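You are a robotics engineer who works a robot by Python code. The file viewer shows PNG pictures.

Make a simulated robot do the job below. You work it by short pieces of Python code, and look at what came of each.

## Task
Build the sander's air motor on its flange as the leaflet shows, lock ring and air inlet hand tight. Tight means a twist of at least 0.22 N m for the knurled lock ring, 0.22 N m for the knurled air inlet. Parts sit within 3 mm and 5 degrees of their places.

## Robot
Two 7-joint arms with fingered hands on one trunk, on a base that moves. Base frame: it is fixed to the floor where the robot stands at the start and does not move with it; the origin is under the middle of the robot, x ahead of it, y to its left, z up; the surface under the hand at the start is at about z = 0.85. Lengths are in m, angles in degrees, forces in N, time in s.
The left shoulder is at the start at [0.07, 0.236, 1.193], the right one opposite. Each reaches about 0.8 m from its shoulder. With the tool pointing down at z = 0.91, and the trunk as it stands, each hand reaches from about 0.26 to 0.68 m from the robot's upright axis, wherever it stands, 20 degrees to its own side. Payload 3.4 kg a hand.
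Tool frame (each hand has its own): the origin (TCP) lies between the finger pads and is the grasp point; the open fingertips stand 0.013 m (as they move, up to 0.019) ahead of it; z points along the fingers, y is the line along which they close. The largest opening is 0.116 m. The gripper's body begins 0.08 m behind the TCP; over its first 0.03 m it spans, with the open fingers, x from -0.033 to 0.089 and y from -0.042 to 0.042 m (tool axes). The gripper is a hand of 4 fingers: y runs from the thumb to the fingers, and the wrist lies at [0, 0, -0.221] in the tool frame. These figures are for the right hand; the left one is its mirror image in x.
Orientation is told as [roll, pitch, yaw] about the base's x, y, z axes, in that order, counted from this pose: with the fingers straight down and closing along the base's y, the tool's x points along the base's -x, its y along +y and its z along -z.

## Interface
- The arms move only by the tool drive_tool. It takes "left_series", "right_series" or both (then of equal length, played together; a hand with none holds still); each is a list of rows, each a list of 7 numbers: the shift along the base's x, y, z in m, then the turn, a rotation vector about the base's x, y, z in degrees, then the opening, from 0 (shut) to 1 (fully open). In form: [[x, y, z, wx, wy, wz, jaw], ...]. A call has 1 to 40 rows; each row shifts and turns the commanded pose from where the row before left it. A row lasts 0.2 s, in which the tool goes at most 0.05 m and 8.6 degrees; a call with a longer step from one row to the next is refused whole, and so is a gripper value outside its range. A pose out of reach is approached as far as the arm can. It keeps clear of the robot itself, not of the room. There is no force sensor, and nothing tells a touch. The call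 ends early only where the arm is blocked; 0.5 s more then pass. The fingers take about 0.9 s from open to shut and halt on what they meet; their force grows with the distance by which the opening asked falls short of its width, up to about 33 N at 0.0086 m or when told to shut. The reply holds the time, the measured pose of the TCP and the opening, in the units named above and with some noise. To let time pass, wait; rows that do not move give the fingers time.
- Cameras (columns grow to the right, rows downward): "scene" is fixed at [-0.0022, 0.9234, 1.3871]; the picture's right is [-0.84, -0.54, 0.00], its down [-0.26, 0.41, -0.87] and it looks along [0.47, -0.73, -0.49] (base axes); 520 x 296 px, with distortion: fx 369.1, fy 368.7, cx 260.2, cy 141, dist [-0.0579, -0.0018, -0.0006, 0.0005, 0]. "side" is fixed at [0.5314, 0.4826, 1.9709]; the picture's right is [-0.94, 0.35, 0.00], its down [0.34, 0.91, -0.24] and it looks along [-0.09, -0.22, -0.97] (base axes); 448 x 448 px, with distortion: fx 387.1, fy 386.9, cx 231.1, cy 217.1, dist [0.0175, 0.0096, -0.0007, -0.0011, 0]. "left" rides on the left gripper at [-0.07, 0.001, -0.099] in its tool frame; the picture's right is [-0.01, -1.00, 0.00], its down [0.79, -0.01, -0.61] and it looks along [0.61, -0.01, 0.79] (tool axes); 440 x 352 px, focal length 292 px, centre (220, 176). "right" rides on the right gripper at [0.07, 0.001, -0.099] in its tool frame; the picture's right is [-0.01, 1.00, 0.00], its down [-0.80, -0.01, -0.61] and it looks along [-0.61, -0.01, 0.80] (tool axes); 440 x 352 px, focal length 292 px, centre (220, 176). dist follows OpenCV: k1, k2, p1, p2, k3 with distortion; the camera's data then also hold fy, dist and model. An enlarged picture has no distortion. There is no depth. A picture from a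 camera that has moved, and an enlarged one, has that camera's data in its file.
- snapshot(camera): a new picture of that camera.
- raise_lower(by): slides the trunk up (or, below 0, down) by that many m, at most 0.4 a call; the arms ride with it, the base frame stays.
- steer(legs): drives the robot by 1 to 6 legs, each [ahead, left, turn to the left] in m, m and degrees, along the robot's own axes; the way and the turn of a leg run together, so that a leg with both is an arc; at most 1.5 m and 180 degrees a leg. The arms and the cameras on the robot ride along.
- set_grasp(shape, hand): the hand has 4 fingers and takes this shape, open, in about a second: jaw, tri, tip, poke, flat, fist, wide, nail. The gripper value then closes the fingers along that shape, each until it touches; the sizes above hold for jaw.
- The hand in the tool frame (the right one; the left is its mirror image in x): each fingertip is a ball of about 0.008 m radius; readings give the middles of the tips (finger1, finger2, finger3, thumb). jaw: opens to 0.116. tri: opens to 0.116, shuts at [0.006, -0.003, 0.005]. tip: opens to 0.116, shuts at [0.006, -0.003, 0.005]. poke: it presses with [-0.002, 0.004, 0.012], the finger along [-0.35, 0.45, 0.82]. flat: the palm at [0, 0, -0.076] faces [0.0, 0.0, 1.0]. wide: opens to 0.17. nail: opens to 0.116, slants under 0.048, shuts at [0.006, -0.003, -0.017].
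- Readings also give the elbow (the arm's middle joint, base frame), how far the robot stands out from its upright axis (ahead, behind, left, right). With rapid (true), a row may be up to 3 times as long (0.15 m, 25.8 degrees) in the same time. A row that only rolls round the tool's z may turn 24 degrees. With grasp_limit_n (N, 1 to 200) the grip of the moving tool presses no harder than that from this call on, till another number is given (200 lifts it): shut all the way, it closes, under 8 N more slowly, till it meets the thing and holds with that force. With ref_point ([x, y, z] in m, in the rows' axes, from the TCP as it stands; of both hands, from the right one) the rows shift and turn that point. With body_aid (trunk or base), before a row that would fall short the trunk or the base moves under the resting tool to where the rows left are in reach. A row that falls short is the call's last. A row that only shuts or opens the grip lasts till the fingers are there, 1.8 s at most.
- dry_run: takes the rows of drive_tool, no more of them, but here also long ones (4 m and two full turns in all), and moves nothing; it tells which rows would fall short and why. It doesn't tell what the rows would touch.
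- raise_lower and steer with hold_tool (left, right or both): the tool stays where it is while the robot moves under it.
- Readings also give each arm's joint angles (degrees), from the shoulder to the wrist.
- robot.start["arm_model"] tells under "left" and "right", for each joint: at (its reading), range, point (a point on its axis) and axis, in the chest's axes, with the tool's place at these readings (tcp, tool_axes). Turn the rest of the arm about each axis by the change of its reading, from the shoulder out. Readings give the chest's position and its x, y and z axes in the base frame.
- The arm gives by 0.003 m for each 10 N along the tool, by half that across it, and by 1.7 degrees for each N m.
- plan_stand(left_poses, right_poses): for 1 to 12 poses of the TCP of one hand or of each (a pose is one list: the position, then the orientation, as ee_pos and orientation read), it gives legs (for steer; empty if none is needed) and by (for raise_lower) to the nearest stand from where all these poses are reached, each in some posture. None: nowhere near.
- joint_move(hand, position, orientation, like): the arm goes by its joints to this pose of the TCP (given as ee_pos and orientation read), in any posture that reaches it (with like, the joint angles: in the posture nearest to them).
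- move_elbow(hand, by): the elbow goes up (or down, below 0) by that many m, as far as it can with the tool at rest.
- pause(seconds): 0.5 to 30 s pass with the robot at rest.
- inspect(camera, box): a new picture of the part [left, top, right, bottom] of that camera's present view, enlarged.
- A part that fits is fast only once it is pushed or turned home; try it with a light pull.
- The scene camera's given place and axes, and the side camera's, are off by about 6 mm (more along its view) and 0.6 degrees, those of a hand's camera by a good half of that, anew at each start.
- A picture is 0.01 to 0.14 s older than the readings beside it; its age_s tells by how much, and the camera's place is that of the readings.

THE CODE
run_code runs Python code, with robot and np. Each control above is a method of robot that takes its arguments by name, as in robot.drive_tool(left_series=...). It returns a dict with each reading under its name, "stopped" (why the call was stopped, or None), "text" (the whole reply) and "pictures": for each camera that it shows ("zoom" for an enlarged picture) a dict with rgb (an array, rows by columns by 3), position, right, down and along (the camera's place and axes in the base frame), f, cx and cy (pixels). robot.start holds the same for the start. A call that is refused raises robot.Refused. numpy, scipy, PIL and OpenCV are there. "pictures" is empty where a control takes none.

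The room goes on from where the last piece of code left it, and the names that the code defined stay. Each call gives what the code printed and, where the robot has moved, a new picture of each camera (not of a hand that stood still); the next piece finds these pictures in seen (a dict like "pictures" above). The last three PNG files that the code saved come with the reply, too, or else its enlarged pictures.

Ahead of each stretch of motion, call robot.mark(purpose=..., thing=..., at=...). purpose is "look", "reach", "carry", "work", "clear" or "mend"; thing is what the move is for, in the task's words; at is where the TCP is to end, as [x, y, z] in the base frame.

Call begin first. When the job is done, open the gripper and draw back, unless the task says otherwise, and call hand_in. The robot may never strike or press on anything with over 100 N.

Request:
begin()

```text
The code runs in /workdir/runs/start0.
time: 0.0
left_ee_pos: [0.304, 0.3659, 1.2094]
left_orientation: [0.0, 0.1, 0.0]
left_finger_gap: 0.1159
left_shape: jaw
left_fingertips: [[-0.0193, 0.0659, 0.0046], [0.0185, 0.0656, 0.0049], [0.0191, -0.0662, 0.0049], [-0.0187, -0.066, 0.0044]]
left_joint angles: [25.9, 118.8, 7.0, 116.0, -49.7, 106.6, -62.9]
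left_elbow: [0.0394, 0.4734, 1.3284]
right_ee_pos: [0.4096, 0.0442, 1.2081]
right_orientation: [-0.1, 0.0, 0.0]
right_finger_gap: 0.116
right_shape: jaw
right_fingertips: [[0.0191, 0.067, 0.0053], [-0.0193, 0.0656, 0.0052], [-0.0192, -0.0661, 0.0056], [0.0195, -0.0659, 0.0048]]
right_joint angles: [109.6, 2.0, -69.2, 73.5, 104.2, -115.2, -11.6]
right_elbow: [0.3247, -0.2216, 1.2959]
trunk travel left (down, up): [-0.7, 0.24]
robot x, y, heading: [0.0011, 0.0007, 0.1]
stands out: [0.451, 0.263, 0.552, 0.297]
chest position: [0.0014, 0.0025, 1.1936]
chest axes: [[1.0, 0.0, -0.002], [0.0, 1.0, -0.0015], [0.002, 0.0015, 1.0]]
at 0 s; pictures: scene, right, left, side
```

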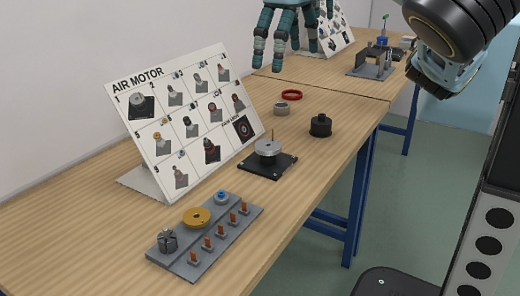

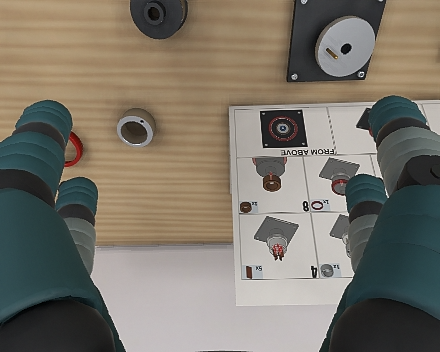

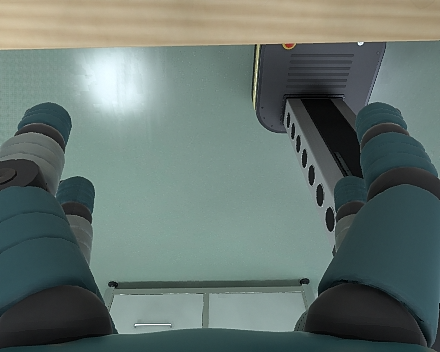

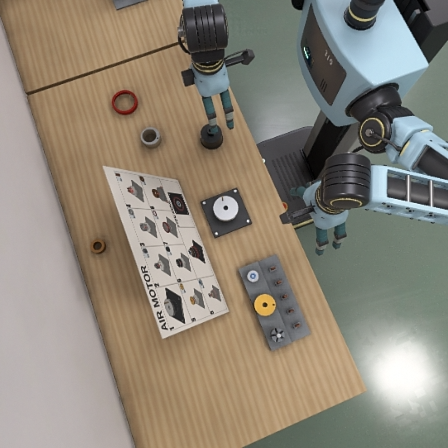

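```python
from PIL import Image
import cv2, json
print(robot.start.keys())
print(robot.start['arm_model'])
for k,v in robot.start['pictures'].items():
    print(k,{a:b for a,b in v.items() if a!='rgb'})
def save(p,name,scale=1):
    im=Image.fromarray(np.asarray(p['rgb']).astype(np.uint8))
    if scale!=1: im=im.resize((int(im.width*scale),int(im.height*scale)),Image.LANCZOS)
    im.save(name)
def zoom(cam,box,name=None,scale=1):
    r=robot.inspect(camera=cam,box=box)
    p=r['pictures']['zoom']
    if name: save(p,name,scale)
    return p
z1=zoom('scene',[100,35,270,205],'a.png')
print(z1['rgb'].shape,{a:b for a,b in z1.items() if a!='rgb'})
z2=zoom('scene',[135,180,275,290],'b.png')
z3=zoom('scene',[225,80,345,190],'c.png')
```

```text
dict_keys(['stopped', 'text', 'time', 'left_ee_pos', 'left_orientation', 'left_finger_gap', 'left_shape', 'left_fingertips', 'left_joint angles', 'left_elbow', 'right_ee_pos', 'right_orientation', 'right_finger_gap', 'right_shape', 'right_fingertips', 'right_joint angles', 'right_elbow', 'trunk travel left (down, up)', 'robot x, y, heading', 'stands out', 'chest position', 'chest axes', 'pictures', 'arm_model'])
{'left': {'at': [25.88, 118.75, 6.97, 116.0, -49.71, 106.55, -62.9], 'range': [[-66.0, 170.0], [-23.0, 147.0], [-147.0, 147.0], [2.0, 144.0], [-164.0, 164.0], [-115.0, 115.0], [-172.0, 172.0]], 'point': [[0.0676, 0.1674, 0.0005], [0.0676, 0.2343, 0.0006], [0.0503, 0.3061, 0.0362], [0.0342, 0.4722, 0.1344], [0.1222, 0.4515, 0.1801], [0.2981, 0.3613, 0.2393], [0.2983, 0.3614, 0.1843]], 'axis': [[0.0, -1.0, -0.0015], [0.8988, -0.0007, 0.4383], [0.2109, -0.876, -0.4337], [0.4906, 0.4786, -0.7282], [-0.8524, 0.4372, -0.2868], [0.4553, 0.8903, 0.0039], [-0.0036, -0.0025, 1.0]], 'slides': [False, False, False, False, False, False, False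], 'tcp': [0.2989, 0.3618, 0.0179], 'tool_axes': [[-1.0, -0.0002, -0.0036], [-0.0002, 1.0, 0.0025], [0.0036, 0.0025, -1.0]]}, 'right': {'at': [109.61, 1.97, -69.19, 73.52, 104.23, -115.19, -11.62], 'range': [[-66.0, 170.0], [-23.0, 147.0], [-147.0, 147.0], [2.0, 144.0], [-164.0, 164.0], [-115.0, 115.0], [-172.0, 172.0]], 'point': [[0.0676, -0.171, 0.0], [0.0676, -0.2379, -0.0001], [0.1448, -0.2408, 0.0275], [0.3223, -0.2207, 0.102], [0.3665, -0.1433, 0.1501], [0.4039, 0.0395, 0.2384], [0.404, 0.0396, 0.1834]], 'axis': [[0.0, -1.0, -0.0015], [0.3375, 0.0014, -0.9413], [0.9408, -0.0349, 0.3372], [-0.327, -0.3563, 0.8753], [0.181, 0.8854, 0.4281], [0.9795, -0.2016, 0.0029], [0.0034, 0.0021, -1.0]], 'slides': [False, False, False, False, False, False, False], 'tcp': [0.4046, 0.0399, 0.017], 'tool_axes': [[-1.0, 0.0003, -0.0034], [0.0002, 1.0, 0.0021], [0.0034, 0.0021, -1.0]]}}
scene {'position': array([-0.0022,  0.9234,  1.3871]), 'right': array([-0.8414, -0.5404,  0.    ]), 'down': array([-0.2633,  0.4099, -0.8733]), 'along': array([ 0.4719, -0.7348, -0.4872]), 'f': 369.1, 'cx': 260.2, 'cy': 141.0, 'fy': 368.7, 'dist': array([-0.0579, -0.0018, -0.0006,  0.0005,  0.    ]), 'model': 'radial', 'age_s': 0.093}
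right {'position': array([0.3388, 0.0439, 1.3084]), 'right': array([ 0.0084,  1.    , -0.0017]), 'down': array([ 0.795 , -0.0057,  0.6066]), 'along': array([ 0.6066, -0.0064, -0.795 ]), 'f': 292.4, 'cx': 220.0, 'cy': 176.0, 'age_s': 0.096}
left {'position': array([0.3735, 0.3655, 1.3084]), 'right': array([ 0.0089, -1.    ,  0.0016]), 'down': array([-0.7955, -0.0061,  0.606 ]), 'along': array([-0.6059, -0.0066, -0.7955]), 'f': 292.4, 'cx': 220.0, 'cy': 176.0, 'age_s': 0.118}
side {'position': array([0.5314, 0.4826, 1.9709]), 'right': array([-0.9353,  0.354 ,  0.    ]), 'down': array([ 0.3436,  0.9078, -0.2405]), 'along': array([-0.0851, -0.2249, -0.9707]), 'f': 387.1, 'cx': 231.1, 'cy': 217.1, 'fy': 386.9, 'dist': array([ 0.0175,  0.0096, -0.0007, -0.0011,  0.    ]), 'model': 'radial', 'age_s': 0.117}
(295, 520, 3) {'position': array([-0.0022,  0.9234,  1.3871]), 'right': array([-0.8414, -0.5404,  0.    ]), 'down': array([-0.2633,  0.4099, -0.8733]), 'along': array([ 0.4719, -0.7348, -0.4872]), 'f': 630.6, 'cx': 390.6, 'cy': 184.1, 'age_s': 0.093}
at 0 s; pictures: a.png, b.png, c.png
```

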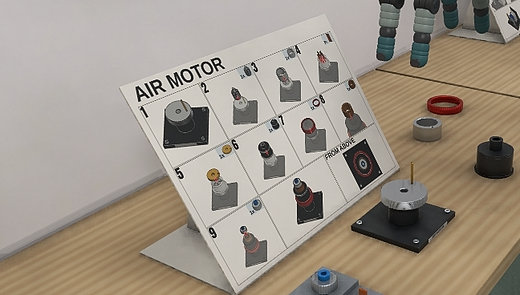

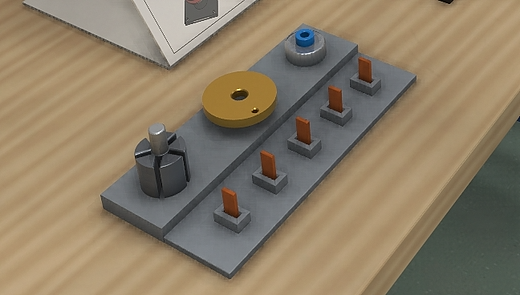

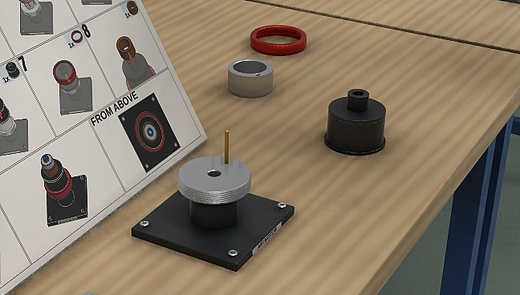

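```python
z1=zoom('scene',[115,72,195,130],'a.png',2)
z2=zoom('scene',[170,50,255,120],'b.png',2)
z3=zoom('scene',[135,115,225,190],'c.png',2)
```

```text
at 0 s; pictures: a.png, b.png, c.png
```

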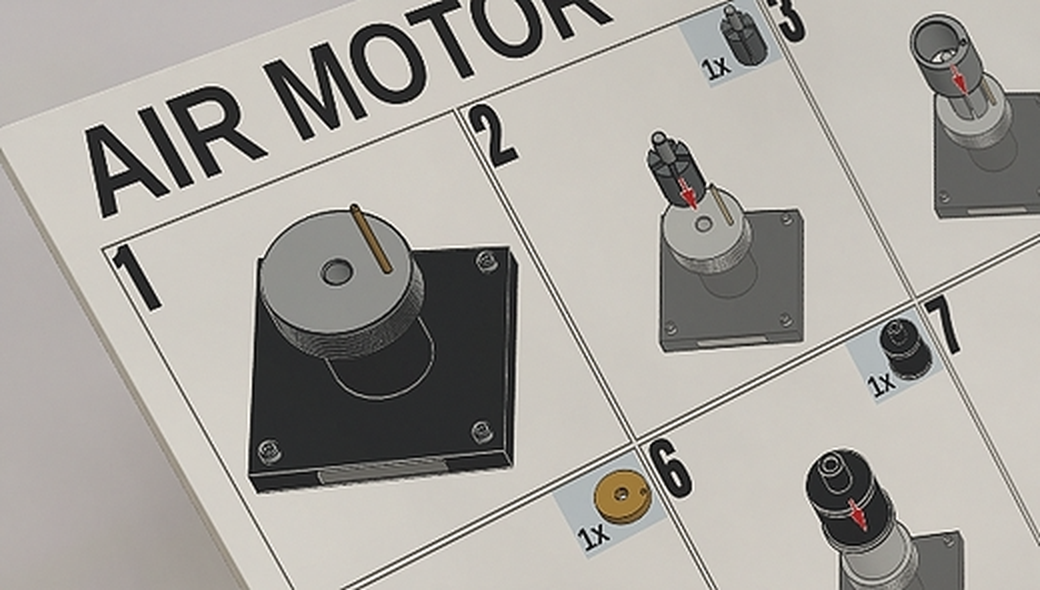

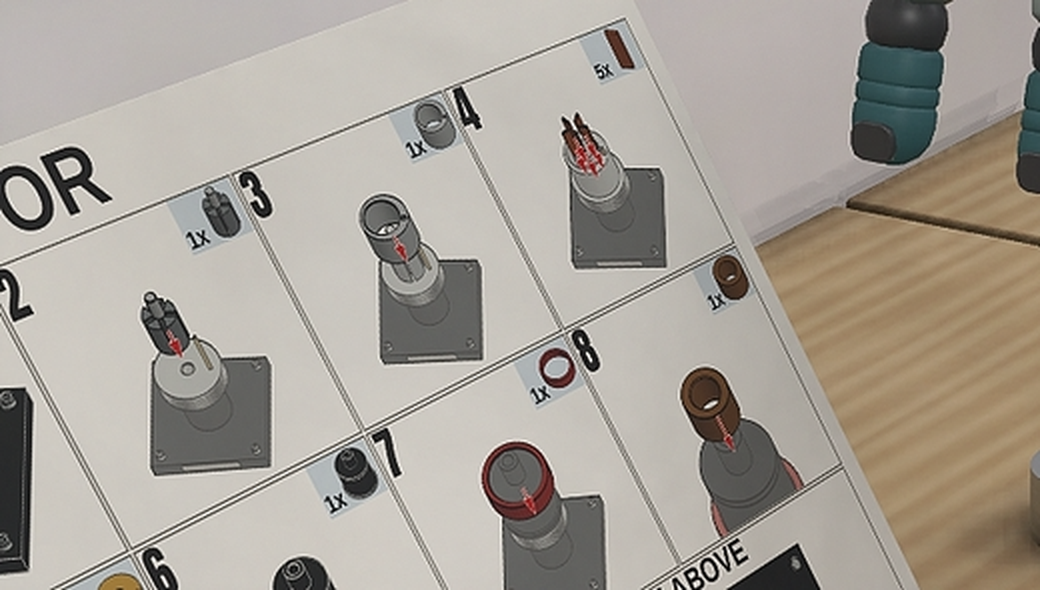

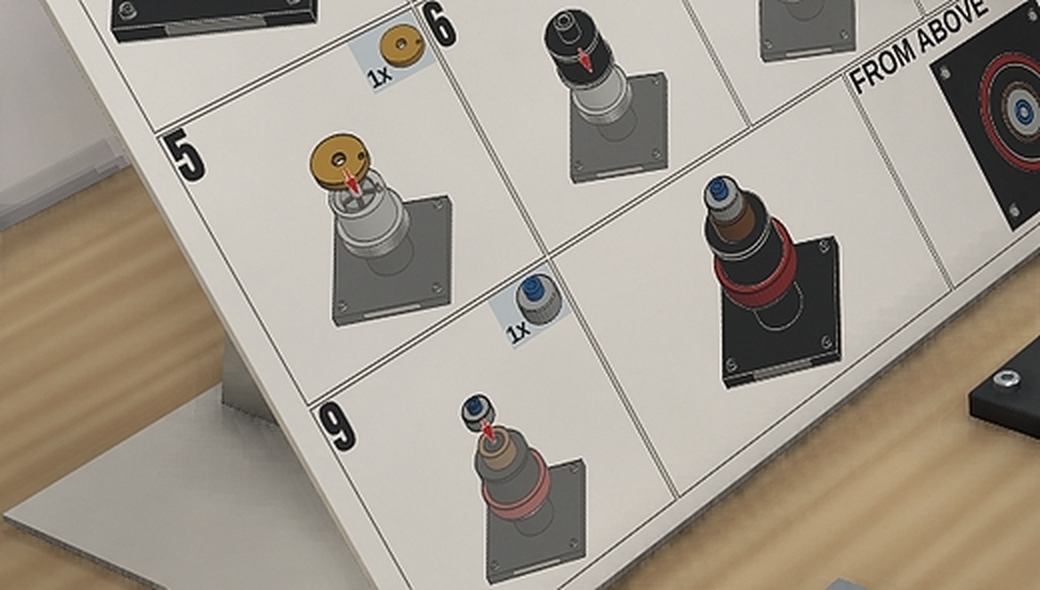

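```python
def zoomr(cam,box,name,rot=0,scale=2):
    p=zoom(cam,box)
    im=Image.fromarray(np.asarray(p['rgb']).astype(np.uint8))
    im=im.resize((int(im.width*scale),int(im.height*scale)),Image.LANCZOS).rotate(rot,expand=True,resample=Image.BICUBIC)
    im.save(name); return p
z1=zoomr('side',[105,165,205,265],'a.png',-110)
z2=zoomr('side',[135,240,235,340],'b.png',-110)
z3=zoomr('right',[225,95,385,300],'c.png',180,2.5)
```

```text
at 0 s; pictures: a.png, b.png, c.png
```

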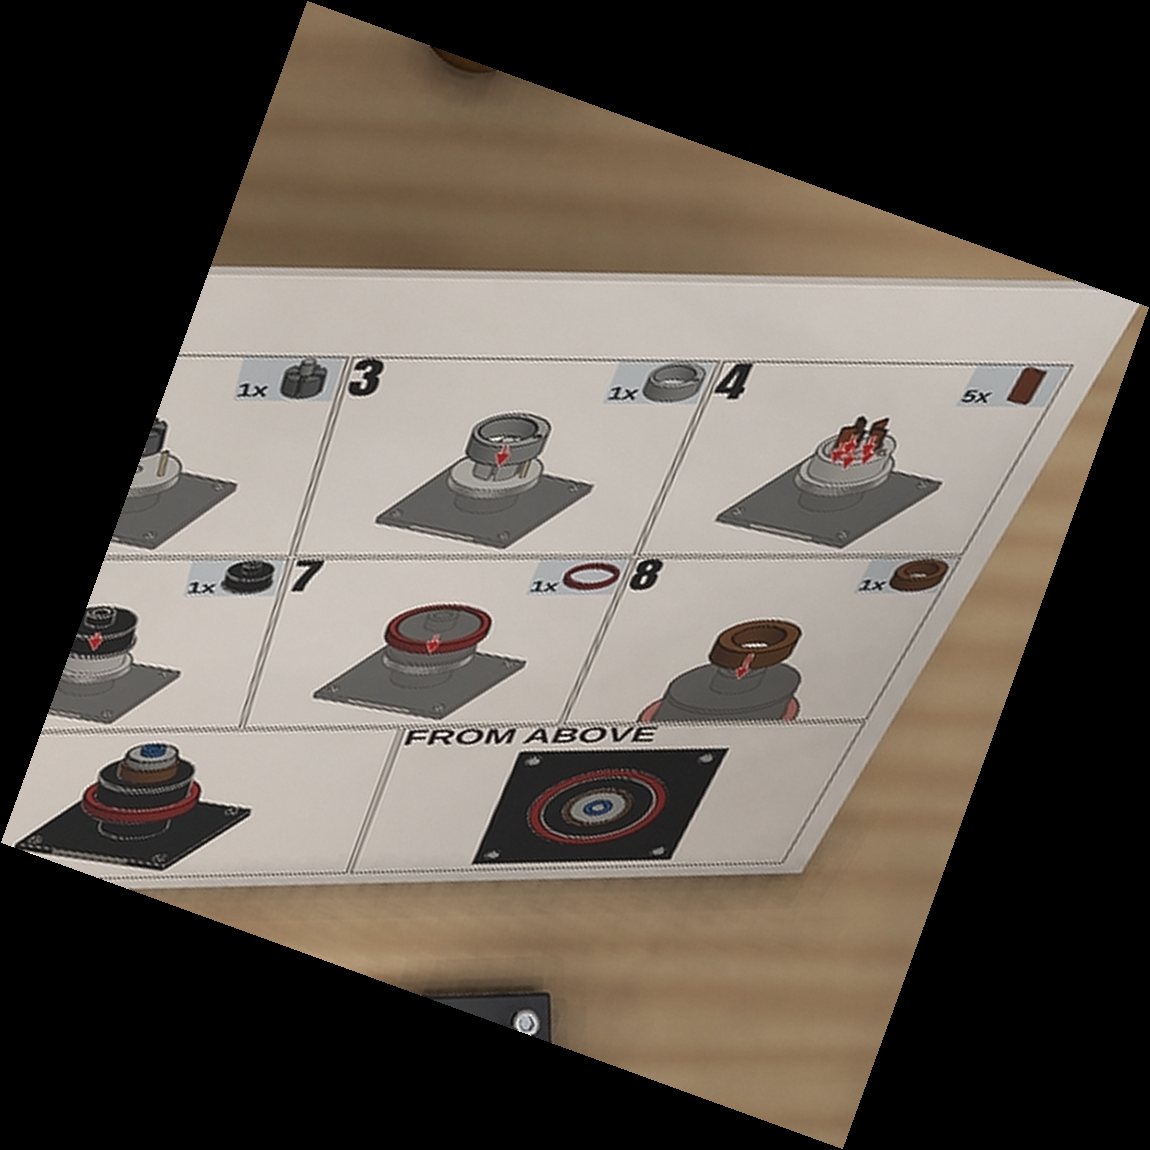

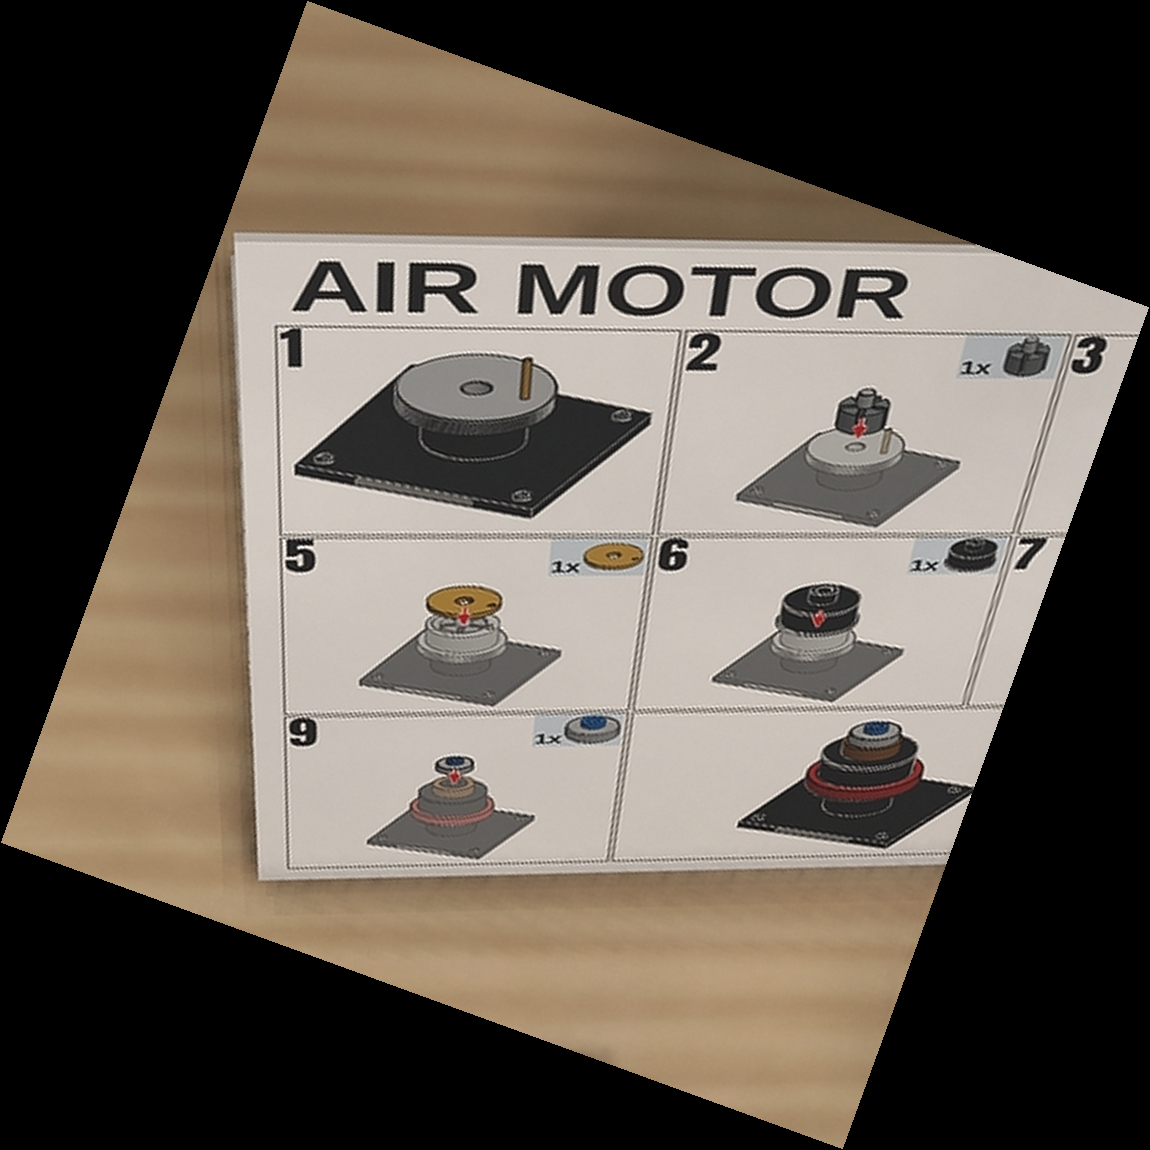

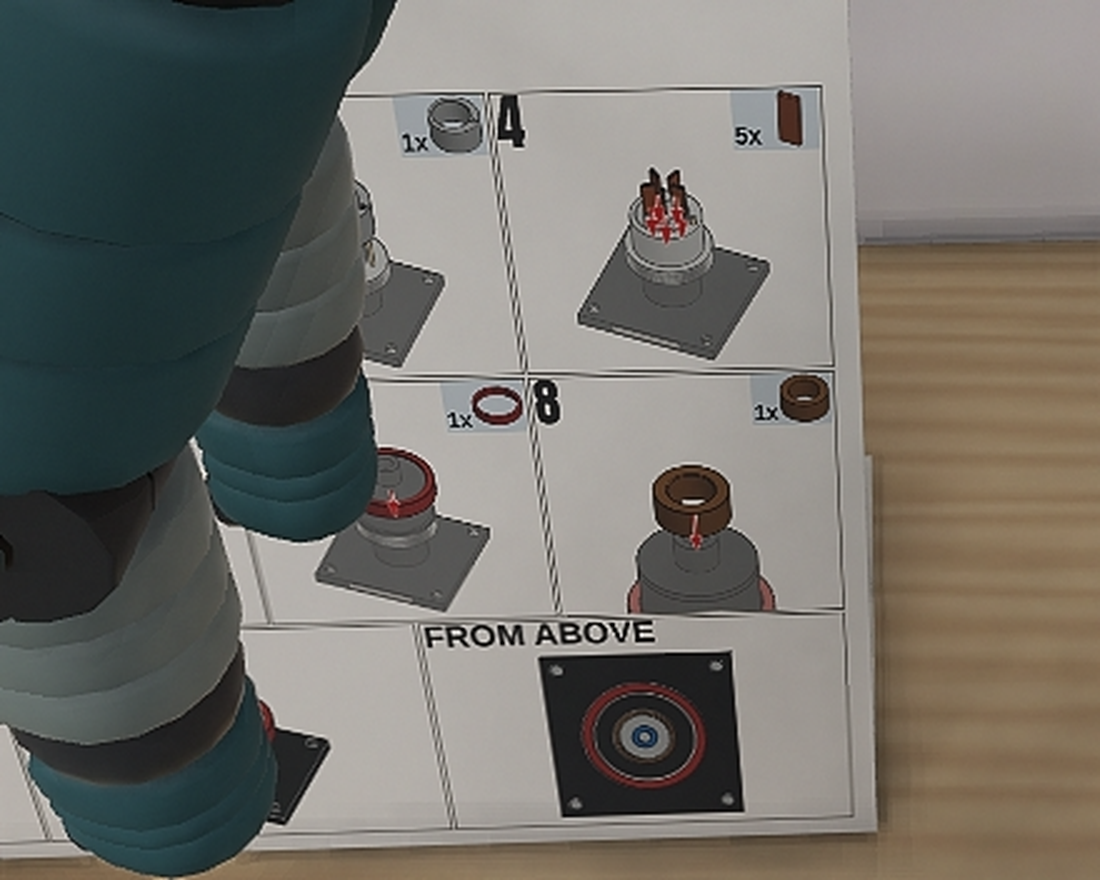

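```python
Z={}
Z['side_flange']=zoomr('side',[190,175,265,250],'a.png',0,2)
Z['side_tray1']=zoomr('side',[230,250,305,325],'b.png',0,2)
Z['side_tray2']=zoomr('side',[245,280,320,355],'c.png',0,2)
for k in Z: print(k,{a:b for a,b in Z[k].items() if a in('f','cx','cy')},Z[k]['rgb'].shape)
```

```text
side_flange {'f': 2310.7, 'cx': 245.3, 'cy': 251.3} (448, 448, 3)
side_tray1 {'f': 2313.3, 'cx': 6.3, 'cy': -197.0} (448, 448, 3)
side_tray2 {'f': 2310.7, 'cx': -82.9, 'cy': -375.1} (448, 448, 3)
at 0 s; pictures: a.png, b.png, c.png
```

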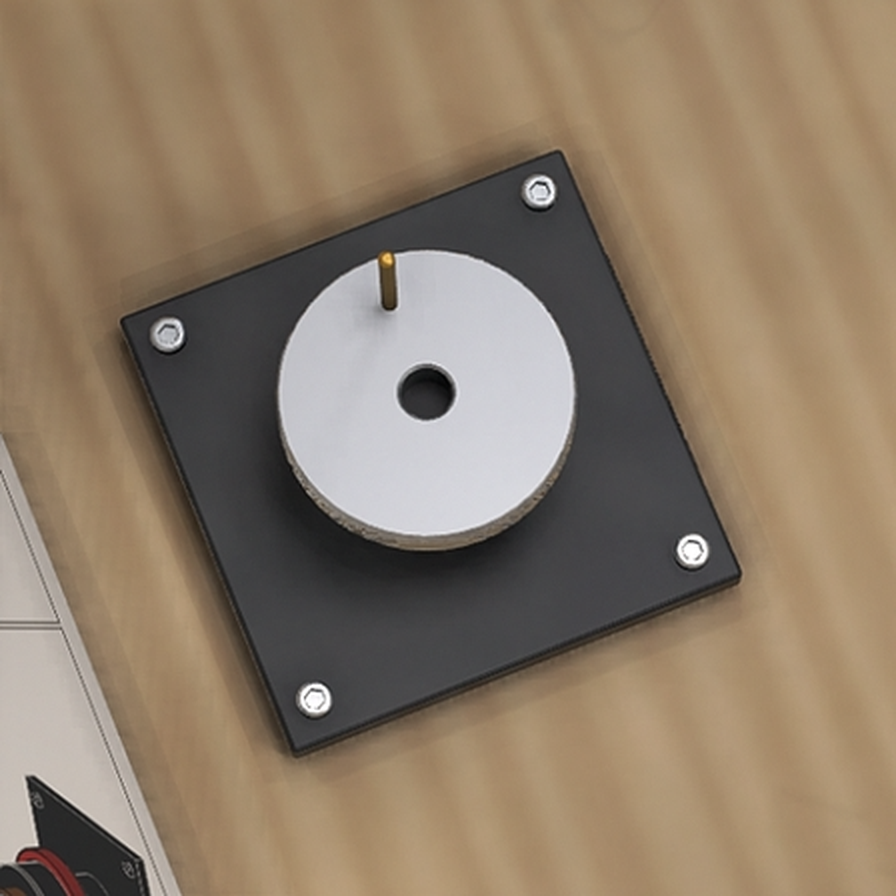

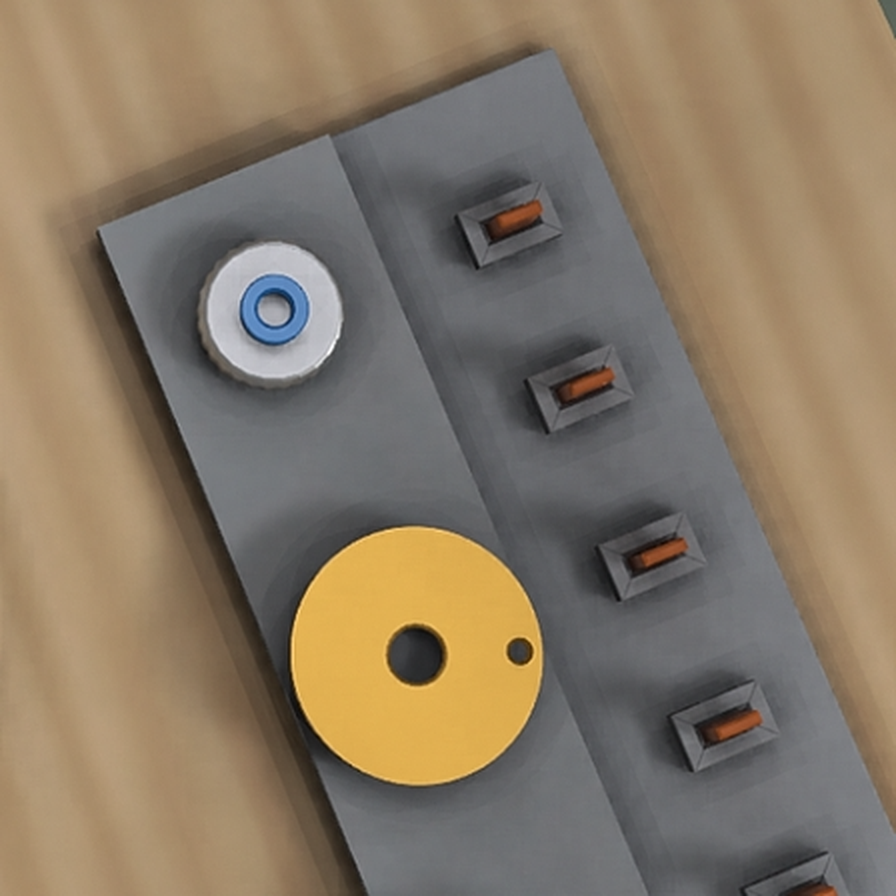

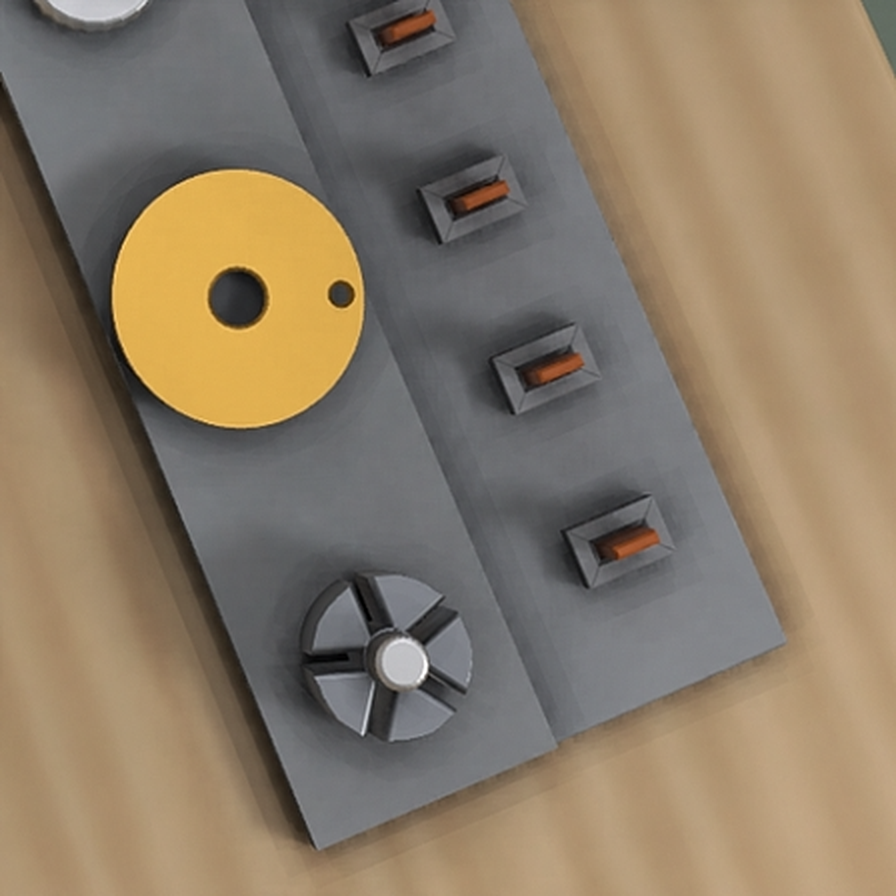

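```python
Z['side_ring']=zoomr('side',[100,80,175,155],'a.png',0,2)
Z['side_hous']=zoomr('side',[175,100,250,175],'b.png',0,2)
Z['side_muf']=zoomr('side',[65,210,140,285],'c.png',0,2)
for k in Z: print(k,{a:b for a,b in Z[k].items() if a in('f','cx','cy')},Z[k]['rgb'].shape)
```

```text
side_flange {'f': 2310.7, 'cx': 245.3, 'cy': 251.3} (448, 448, 3)
side_tray1 {'f': 2313.3, 'cx': 6.3, 'cy': -197.0} (448, 448, 3)
side_tray2 {'f': 2310.7, 'cx': -82.9, 'cy': -375.1} (448, 448, 3)
side_ring {'f': 2318.4, 'cx': 782.1, 'cy': 818.3} (448, 448, 3)
side_hous {'f': 2313.3, 'cx': 334.9, 'cy': 699.0} (448, 448, 3)
side_muf {'f': 2313.3, 'cx': 989.4, 'cy': 42.3} (448, 448, 3)
at 0 s; pictures: a.png, b.png, c.png
```

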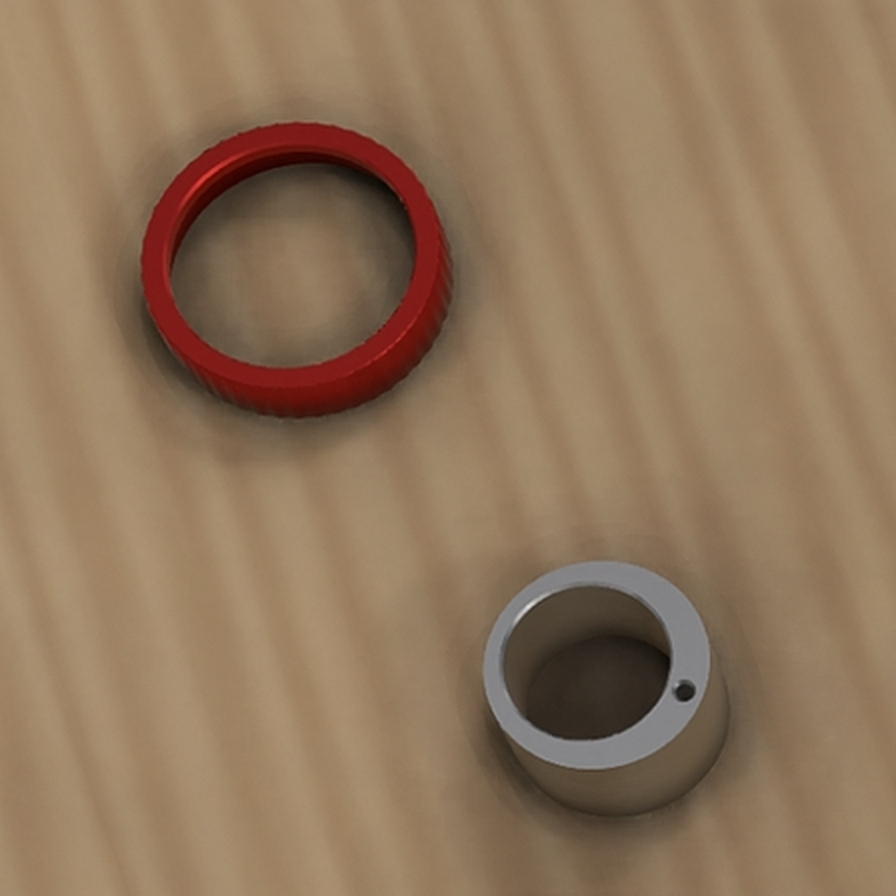

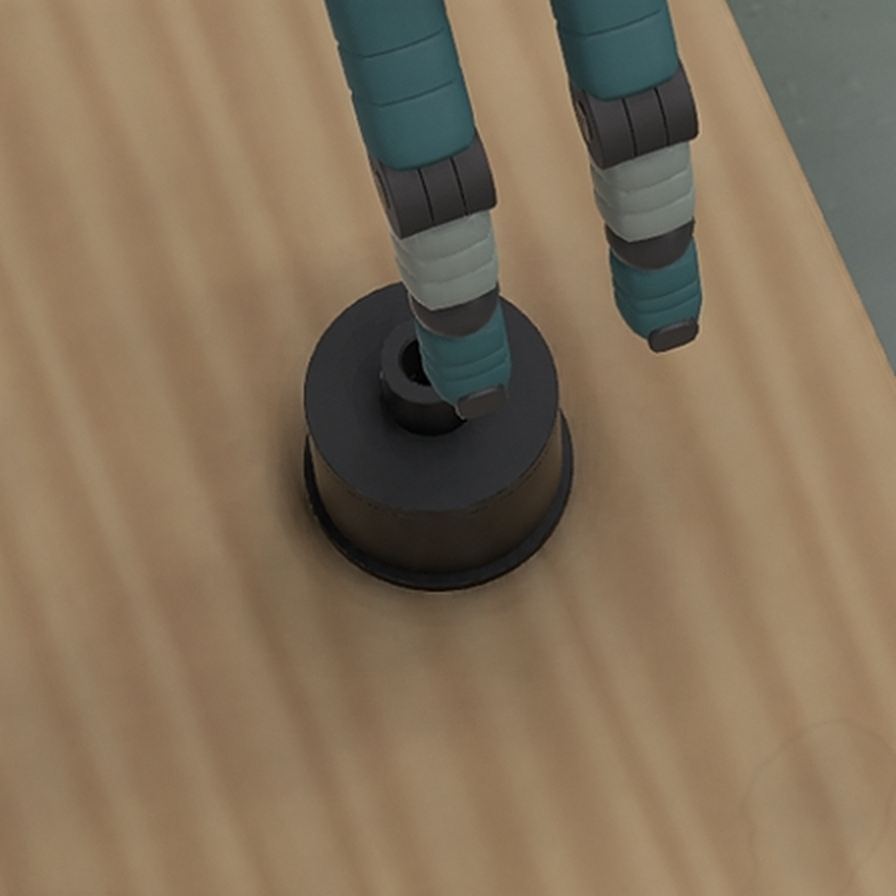

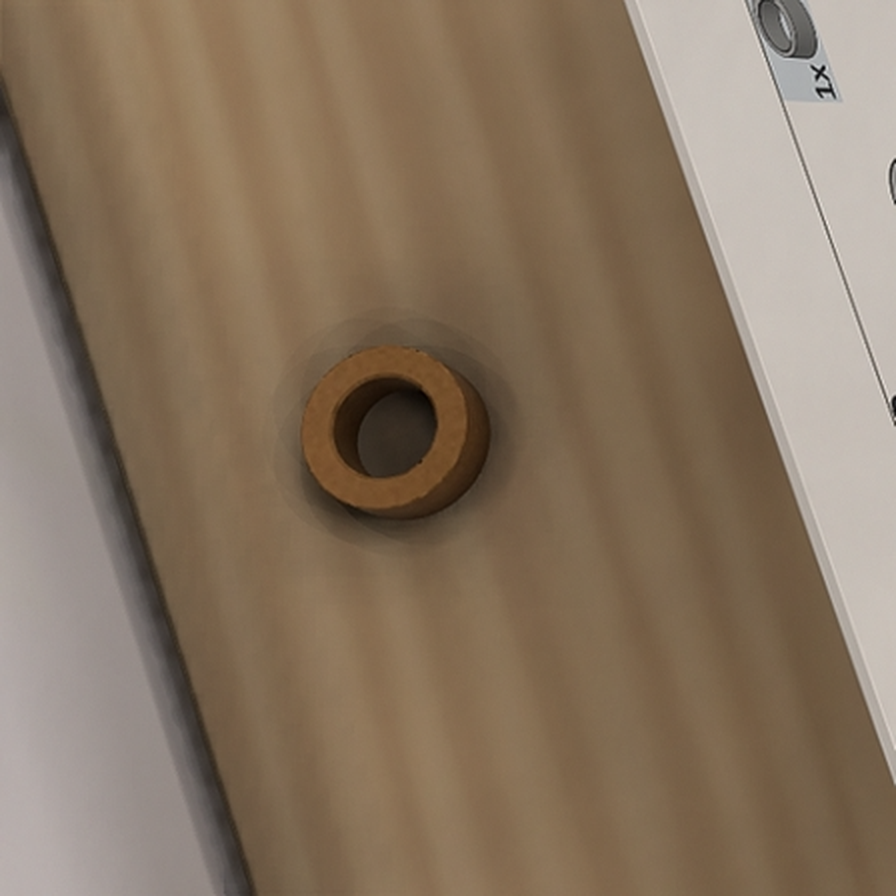

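```python
Z['r_flange']=zoomr('right',[280,0,392,90],'a.png',0,2)
Z['r_cyl']=zoomr('right',[100,100,174,159],'b.png',0,2)
Z['r_hous']=zoomr('right',[120,0,194,59],'c.png',0,2)
for k in Z: print(k,{a:b for a,b in Z[k].items() if a in('f','cx','cy')},Z[k]['rgb'].shape)
```

```text
side_flange {'f': 2310.7, 'cx': 245.3, 'cy': 251.3} (448, 448, 3)
side_tray1 {'f': 2313.3, 'cx': 6.3, 'cy': -197.0} (448, 448, 3)
side_tray2 {'f': 2310.7, 'cx': -82.9, 'cy': -375.1} (448, 448, 3)
side_ring {'f': 2318.4, 'cx': 782.1, 'cy': 818.3} (448, 448, 3)
side_hous {'f': 2313.3, 'cx': 334.9, 'cy': 699.0} (448, 448, 3)
side_muf {'f': 2313.3, 'cx': 989.4, 'cy': 42.3} (448, 448, 3)
r_flange {'f': 1143.8, 'cx': -233.7, 'cy': 688.4} (352, 440, 3)
r_cyl {'f': 1738.9, 'cx': 713.5, 'cy': 452.5} (352, 440, 3)
r_hous {'f': 1738.9, 'cx': 594.6, 'cy': 1046.5} (352, 440, 3)
at 0 s; pictures: a.png, b.png, c.png
```

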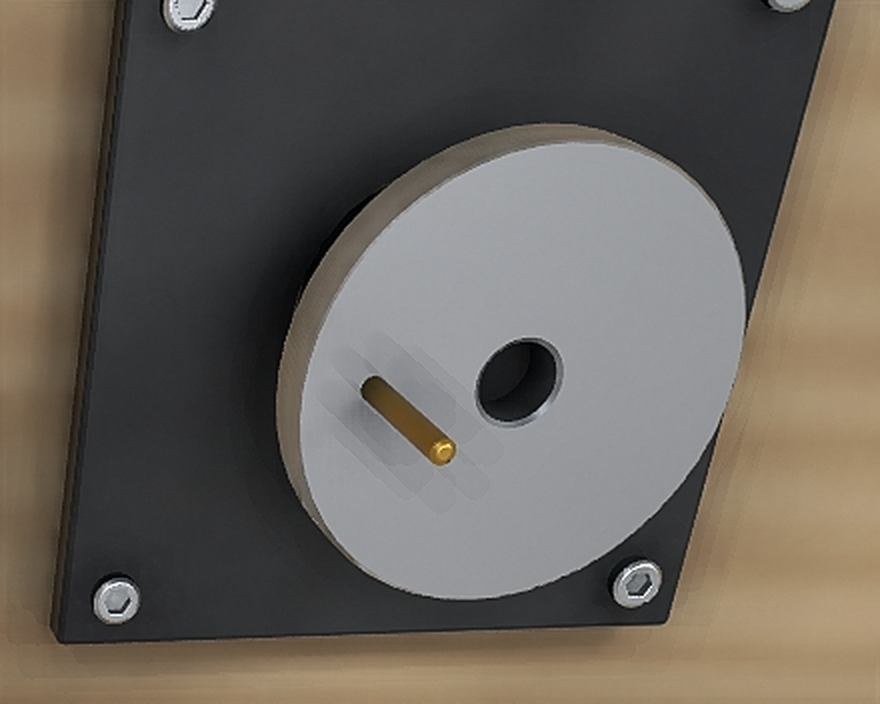

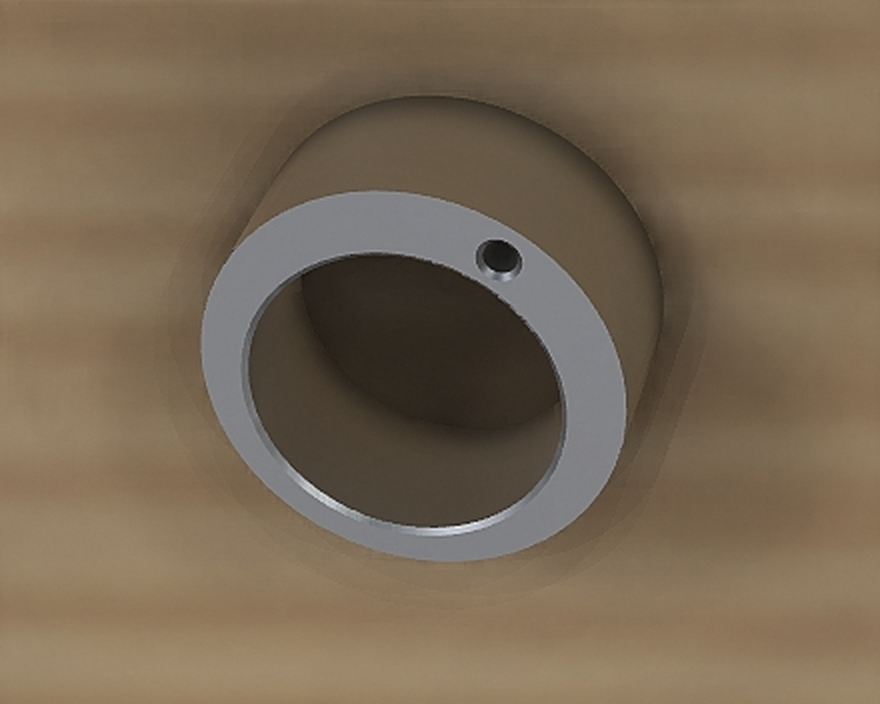

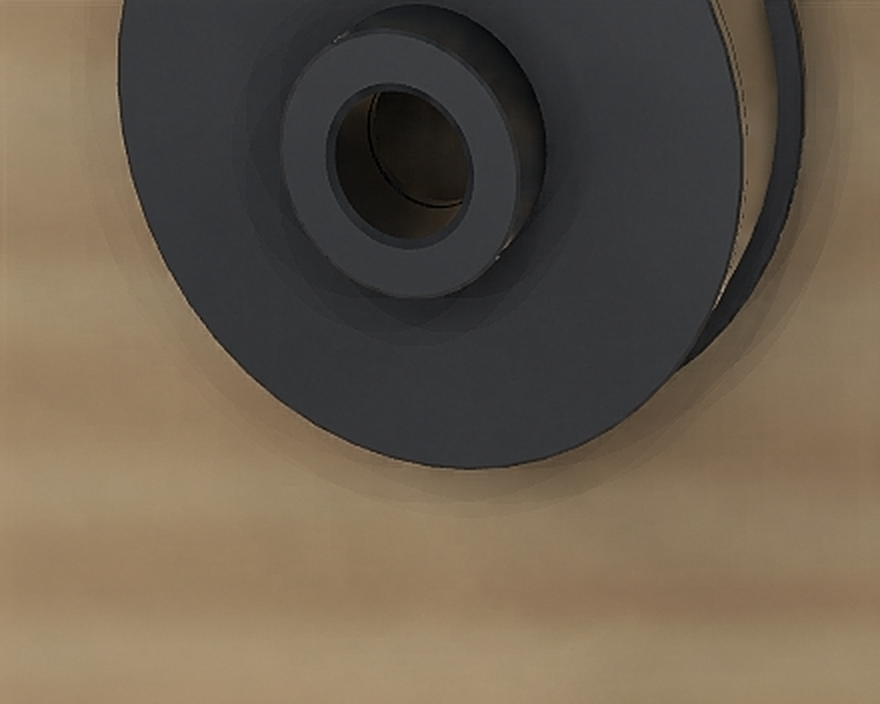

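```python
Z['s_flange']=zoomr('scene',[228,126,314,182],'a.png',0,2)
Z['s_tray1']=zoomr('scene',[140,222,226,284],'b.png',0,2)
Z['s_tray2']=zoomr('scene',[178,186,264,238],'c.png',0,2)
for k in Z: print(k,{a:b for a,b in Z[k].items() if a in('f','cx','cy')},Z[k]['rgb'].shape)
```

```text
side_flange {'f': 2310.7, 'cx': 245.3, 'cy': 251.3} (448, 448, 3)
side_tray1 {'f': 2313.3, 'cx': 6.3, 'cy': -197.0} (448, 448, 3)
side_tray2 {'f': 2310.7, 'cx': -82.9, 'cy': -375.1} (448, 448, 3)
side_ring {'f': 2318.4, 'cx': 782.1, 'cy': 818.3} (448, 448, 3)
side_hous {'f': 2313.3, 'cx': 334.9, 'cy': 699.0} (448, 448, 3)
side_muf {'f': 2313.3, 'cx': 989.4, 'cy': 42.3} (448, 448, 3)
r_flange {'f': 1143.8, 'cx': -233.7, 'cy': 688.4} (352, 440, 3)
r_cyl {'f': 1738.9, 'cx': 713.5, 'cy': 452.5} (352, 440, 3)
r_hous {'f': 1738.9, 'cx': 594.6, 'cy': 1046.5} (352, 440, 3)
s_flange {'f': 1942.7, 'cx': 202.9, 'cy': 78.9} (295, 520, 3)
s_tray1 {'f': 1698.2, 'cx': 620.1, 'cy': -374.6} (295, 520, 3)
s_tray2 {'f': 2063.5, 'cx': 480.7, 'cy': -252.2} (295, 520, 3)
at 0 s; pictures: a.png, b.png, c.png
```

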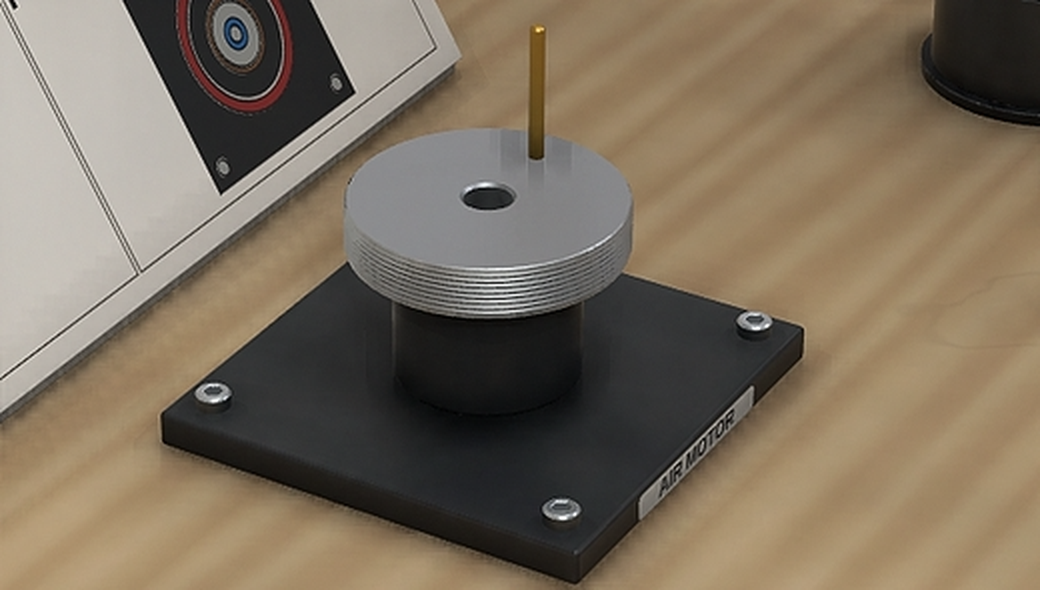

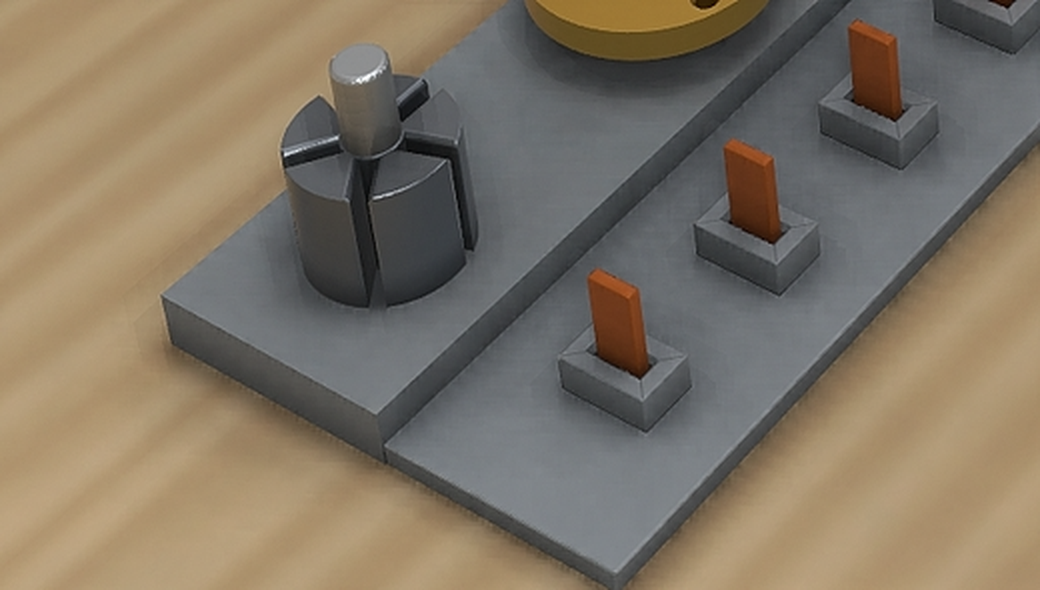

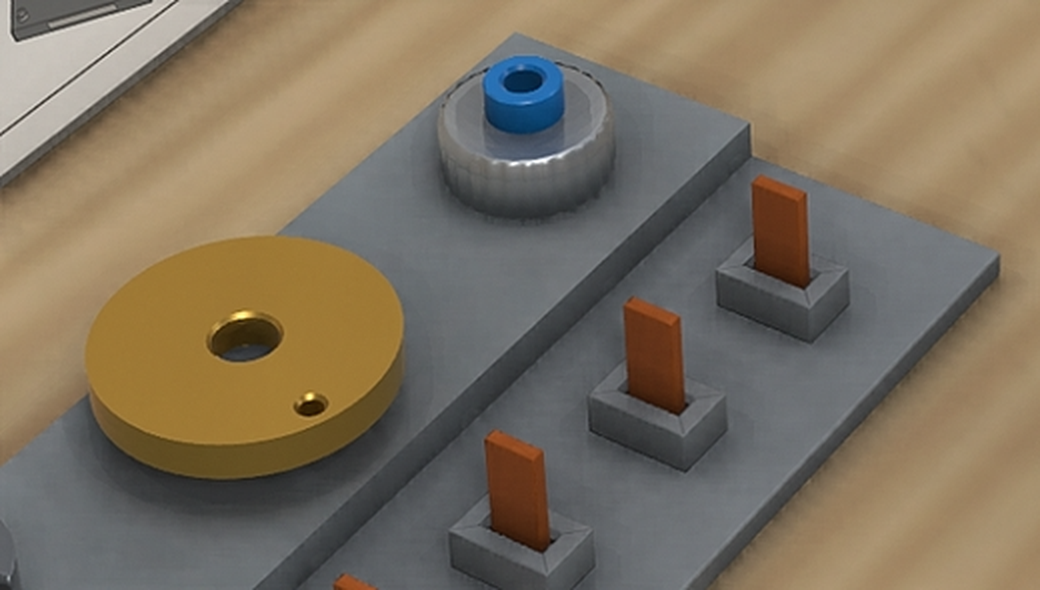

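```python
from scipy.spatial.transform import Rotation as Rot
from scipy.optimize import least_squares
np.set_printoptions(precision=4,suppress=True,linewidth=150)
def ray(p,u,v,s=2):
    # u,v in picture saved at scale s
    u=u/s; v=v/s
    d=p['along']+p['right']*(u-p['cx'])/p['f']+p['down']*(v-p['cy'])/p.get('fy',p['f'])
    return np.array(p['position']),d/np.linalg.norm(d)
def onz(p,u,v,z,s=2):
    o,d=ray(p,u,v,s); return o+d*(z-o[2])/d[2]
def tri(obs):
    A=np.zeros((3,3));b=np.zeros(3);rs=[]
    for p,u,v in obs:
        o,d=ray(p,u,v); M=np.eye(3)-np.outer(d,d);A+=M;b+=M@o;rs.append((o,M))
    X=np.linalg.solve(A,b)
    return X,[round(np.linalg.norm(M@(X-o))*1000,2) for o,M in rs]
sf,cf,rf=Z['side_flange'],Z['s_flange'],Z['r_flange']
F={
'hole':[(sf,427,391.5),(cf,488.5,195.5),(rf,519.5,382.5)],
'pintop':[(sf,387,260),(cf,538,29),(rf,443,452)],
'pinbot':[(sf,389,303),(cf,536.5,155),(rf,372,388)],
'scr_pp':[(sf,313,699),(cf,212,392),(rf,637,584)],
'scr_mp':[(sf,692,550),(cf,561,507)],
'scr_mm':[(sf,539,190),(cf,754,320),(rf,188,6)],
'scr_pm':[(sf,167,333),(rf,116,600)],
'blue':[(Z['side_tray1'],274,309),(Z['s_tray2'],523,78)],
'plate':[(Z['side_tray1'],417,655),(Z['s_tray2'],245,336)],
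'platehole':[(Z['side_tray1'],519.5,651.5),(Z['s_tray2'],311,404)],
'rotortop':[(Z['side_tray2'],404,662),(Z['s_tray1'],359,63)],
'v1':[(Z['side_tray1'],519,214),(Z['s_tray2'],780,186)],
'v2':[(Z['side_tray1'],590,381),(Z['s_tray2'],653,308)],
'v3':[(Z['side_tray1'],663,551),(Z['s_tray2'],514,442)],
'v4':[(Z['side_tray2'],558,368),(Z['s_tray1'],749,152)],
'v5':[(Z['side_tray2'],633,542),(Z['s_tray1'],614,281)],
'tc1':[(Z['side_tray1'],98,231),(Z['s_tray2'],516,32)],
'tc2':[(Z['side_tray1'],329,134),(Z['s_tray2'],750,123)],
'tc3':[(Z['side_tray1'],552,49),(Z['s_tray2'],999,255)],
'tc4':[(Z['side_tray2'],317,848),(Z['s_tray1'],163,296)],
'tc5':[(Z['side_tray2'],558,746),(Z['s_tray1'],379,415)],
'tc6':[(Z['side_tray2'],787,641),(Z['s_tray1'],616,574)],
'cylhole':[(Z['side_ring'],684,690),(Z['r_cyl'],499,260)],
}
for k,o in F.items(): print(k,*tri(o))
Z['s_cyl']=zoomr('scene',[262,84,348,140],'a.png',0,2)
Z['r_ring']=zoomr('right',[45,120,119,179],'b.png',0,2)
```

```text
hole [0.4393 0.2045 0.9061] [np.float64(3.32), np.float64(3.68), np.float64(1.58)]
pintop [0.44   0.1808 0.9423] [np.float64(3.25), np.float64(3.83), np.float64(1.49)]
pinbot [0.44   0.1804 0.906 ] [np.float64(3.45), np.float64(3.83), np.float64(1.47)]
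scr_pp [0.4888 0.2558 0.8586] [np.float64(3.41), np.float64(3.54), np.float64(1.84)]
scr_mp [0.3887 0.2512 0.8564] [np.float64(3.25), np.float64(3.25)]
scr_mm [0.3902 0.1525 0.8586] [np.float64(3.56), np.float64(4.01), np.float64(1.4)]
scr_pm [0.4928 0.1559 0.8573] [np.float64(1.61), np.float64(1.61)]
blue [0.4367 0.4083 0.8776] [np.float64(2.36), np.float64(2.36)]
plate [0.435  0.494  0.8732] [np.float64(1.77), np.float64(1.77)]
platehole [0.4124 0.5016 0.8731] [np.float64(1.83), np.float64(1.83)]
rotortop [0.4333 0.58   0.9046] [np.float64(1.05), np.float64(1.05)]
v1 [0.3741 0.4078 0.8767] [np.float64(2.66), np.float64(2.66)]
v2 [0.3735 0.4499 0.8765] [np.float64(2.43), np.float64(2.43)]
v3 [0.3728 0.4922 0.8761] [np.float64(2.03), np.float64(2.03)]
v4 [0.372  0.5347 0.8751] [np.float64(1.9), np.float64(1.9)]
v5 [0.3713 0.5767 0.875 ] [np.float64(1.46), np.float64(1.46)]
tc1 [0.4672 0.3742 0.8555] [np.float64(2.8), np.float64(2.8)]
tc2 [0.4068 0.3724 0.8553] [np.float64(2.51), np.float64(2.51)]
tc3 [0.3467 0.3712 0.8463] [np.float64(2.88), np.float64(2.88)]
tc4 [0.4629 0.6154 0.8533] [np.float64(1.03), np.float64(1.03)]
tc5 [0.4023 0.6142 0.8535] [np.float64(1.33), np.float64(1.33)]
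tc6 [0.3421 0.6126 0.8448] [np.float64(1.37), np.float64(1.37)]
cylhole [ 0.5581 -0.0866  0.8728] [np.float64(0.27), np.float64(0.27)]
at 0 s; pictures: a.png, b.png
```

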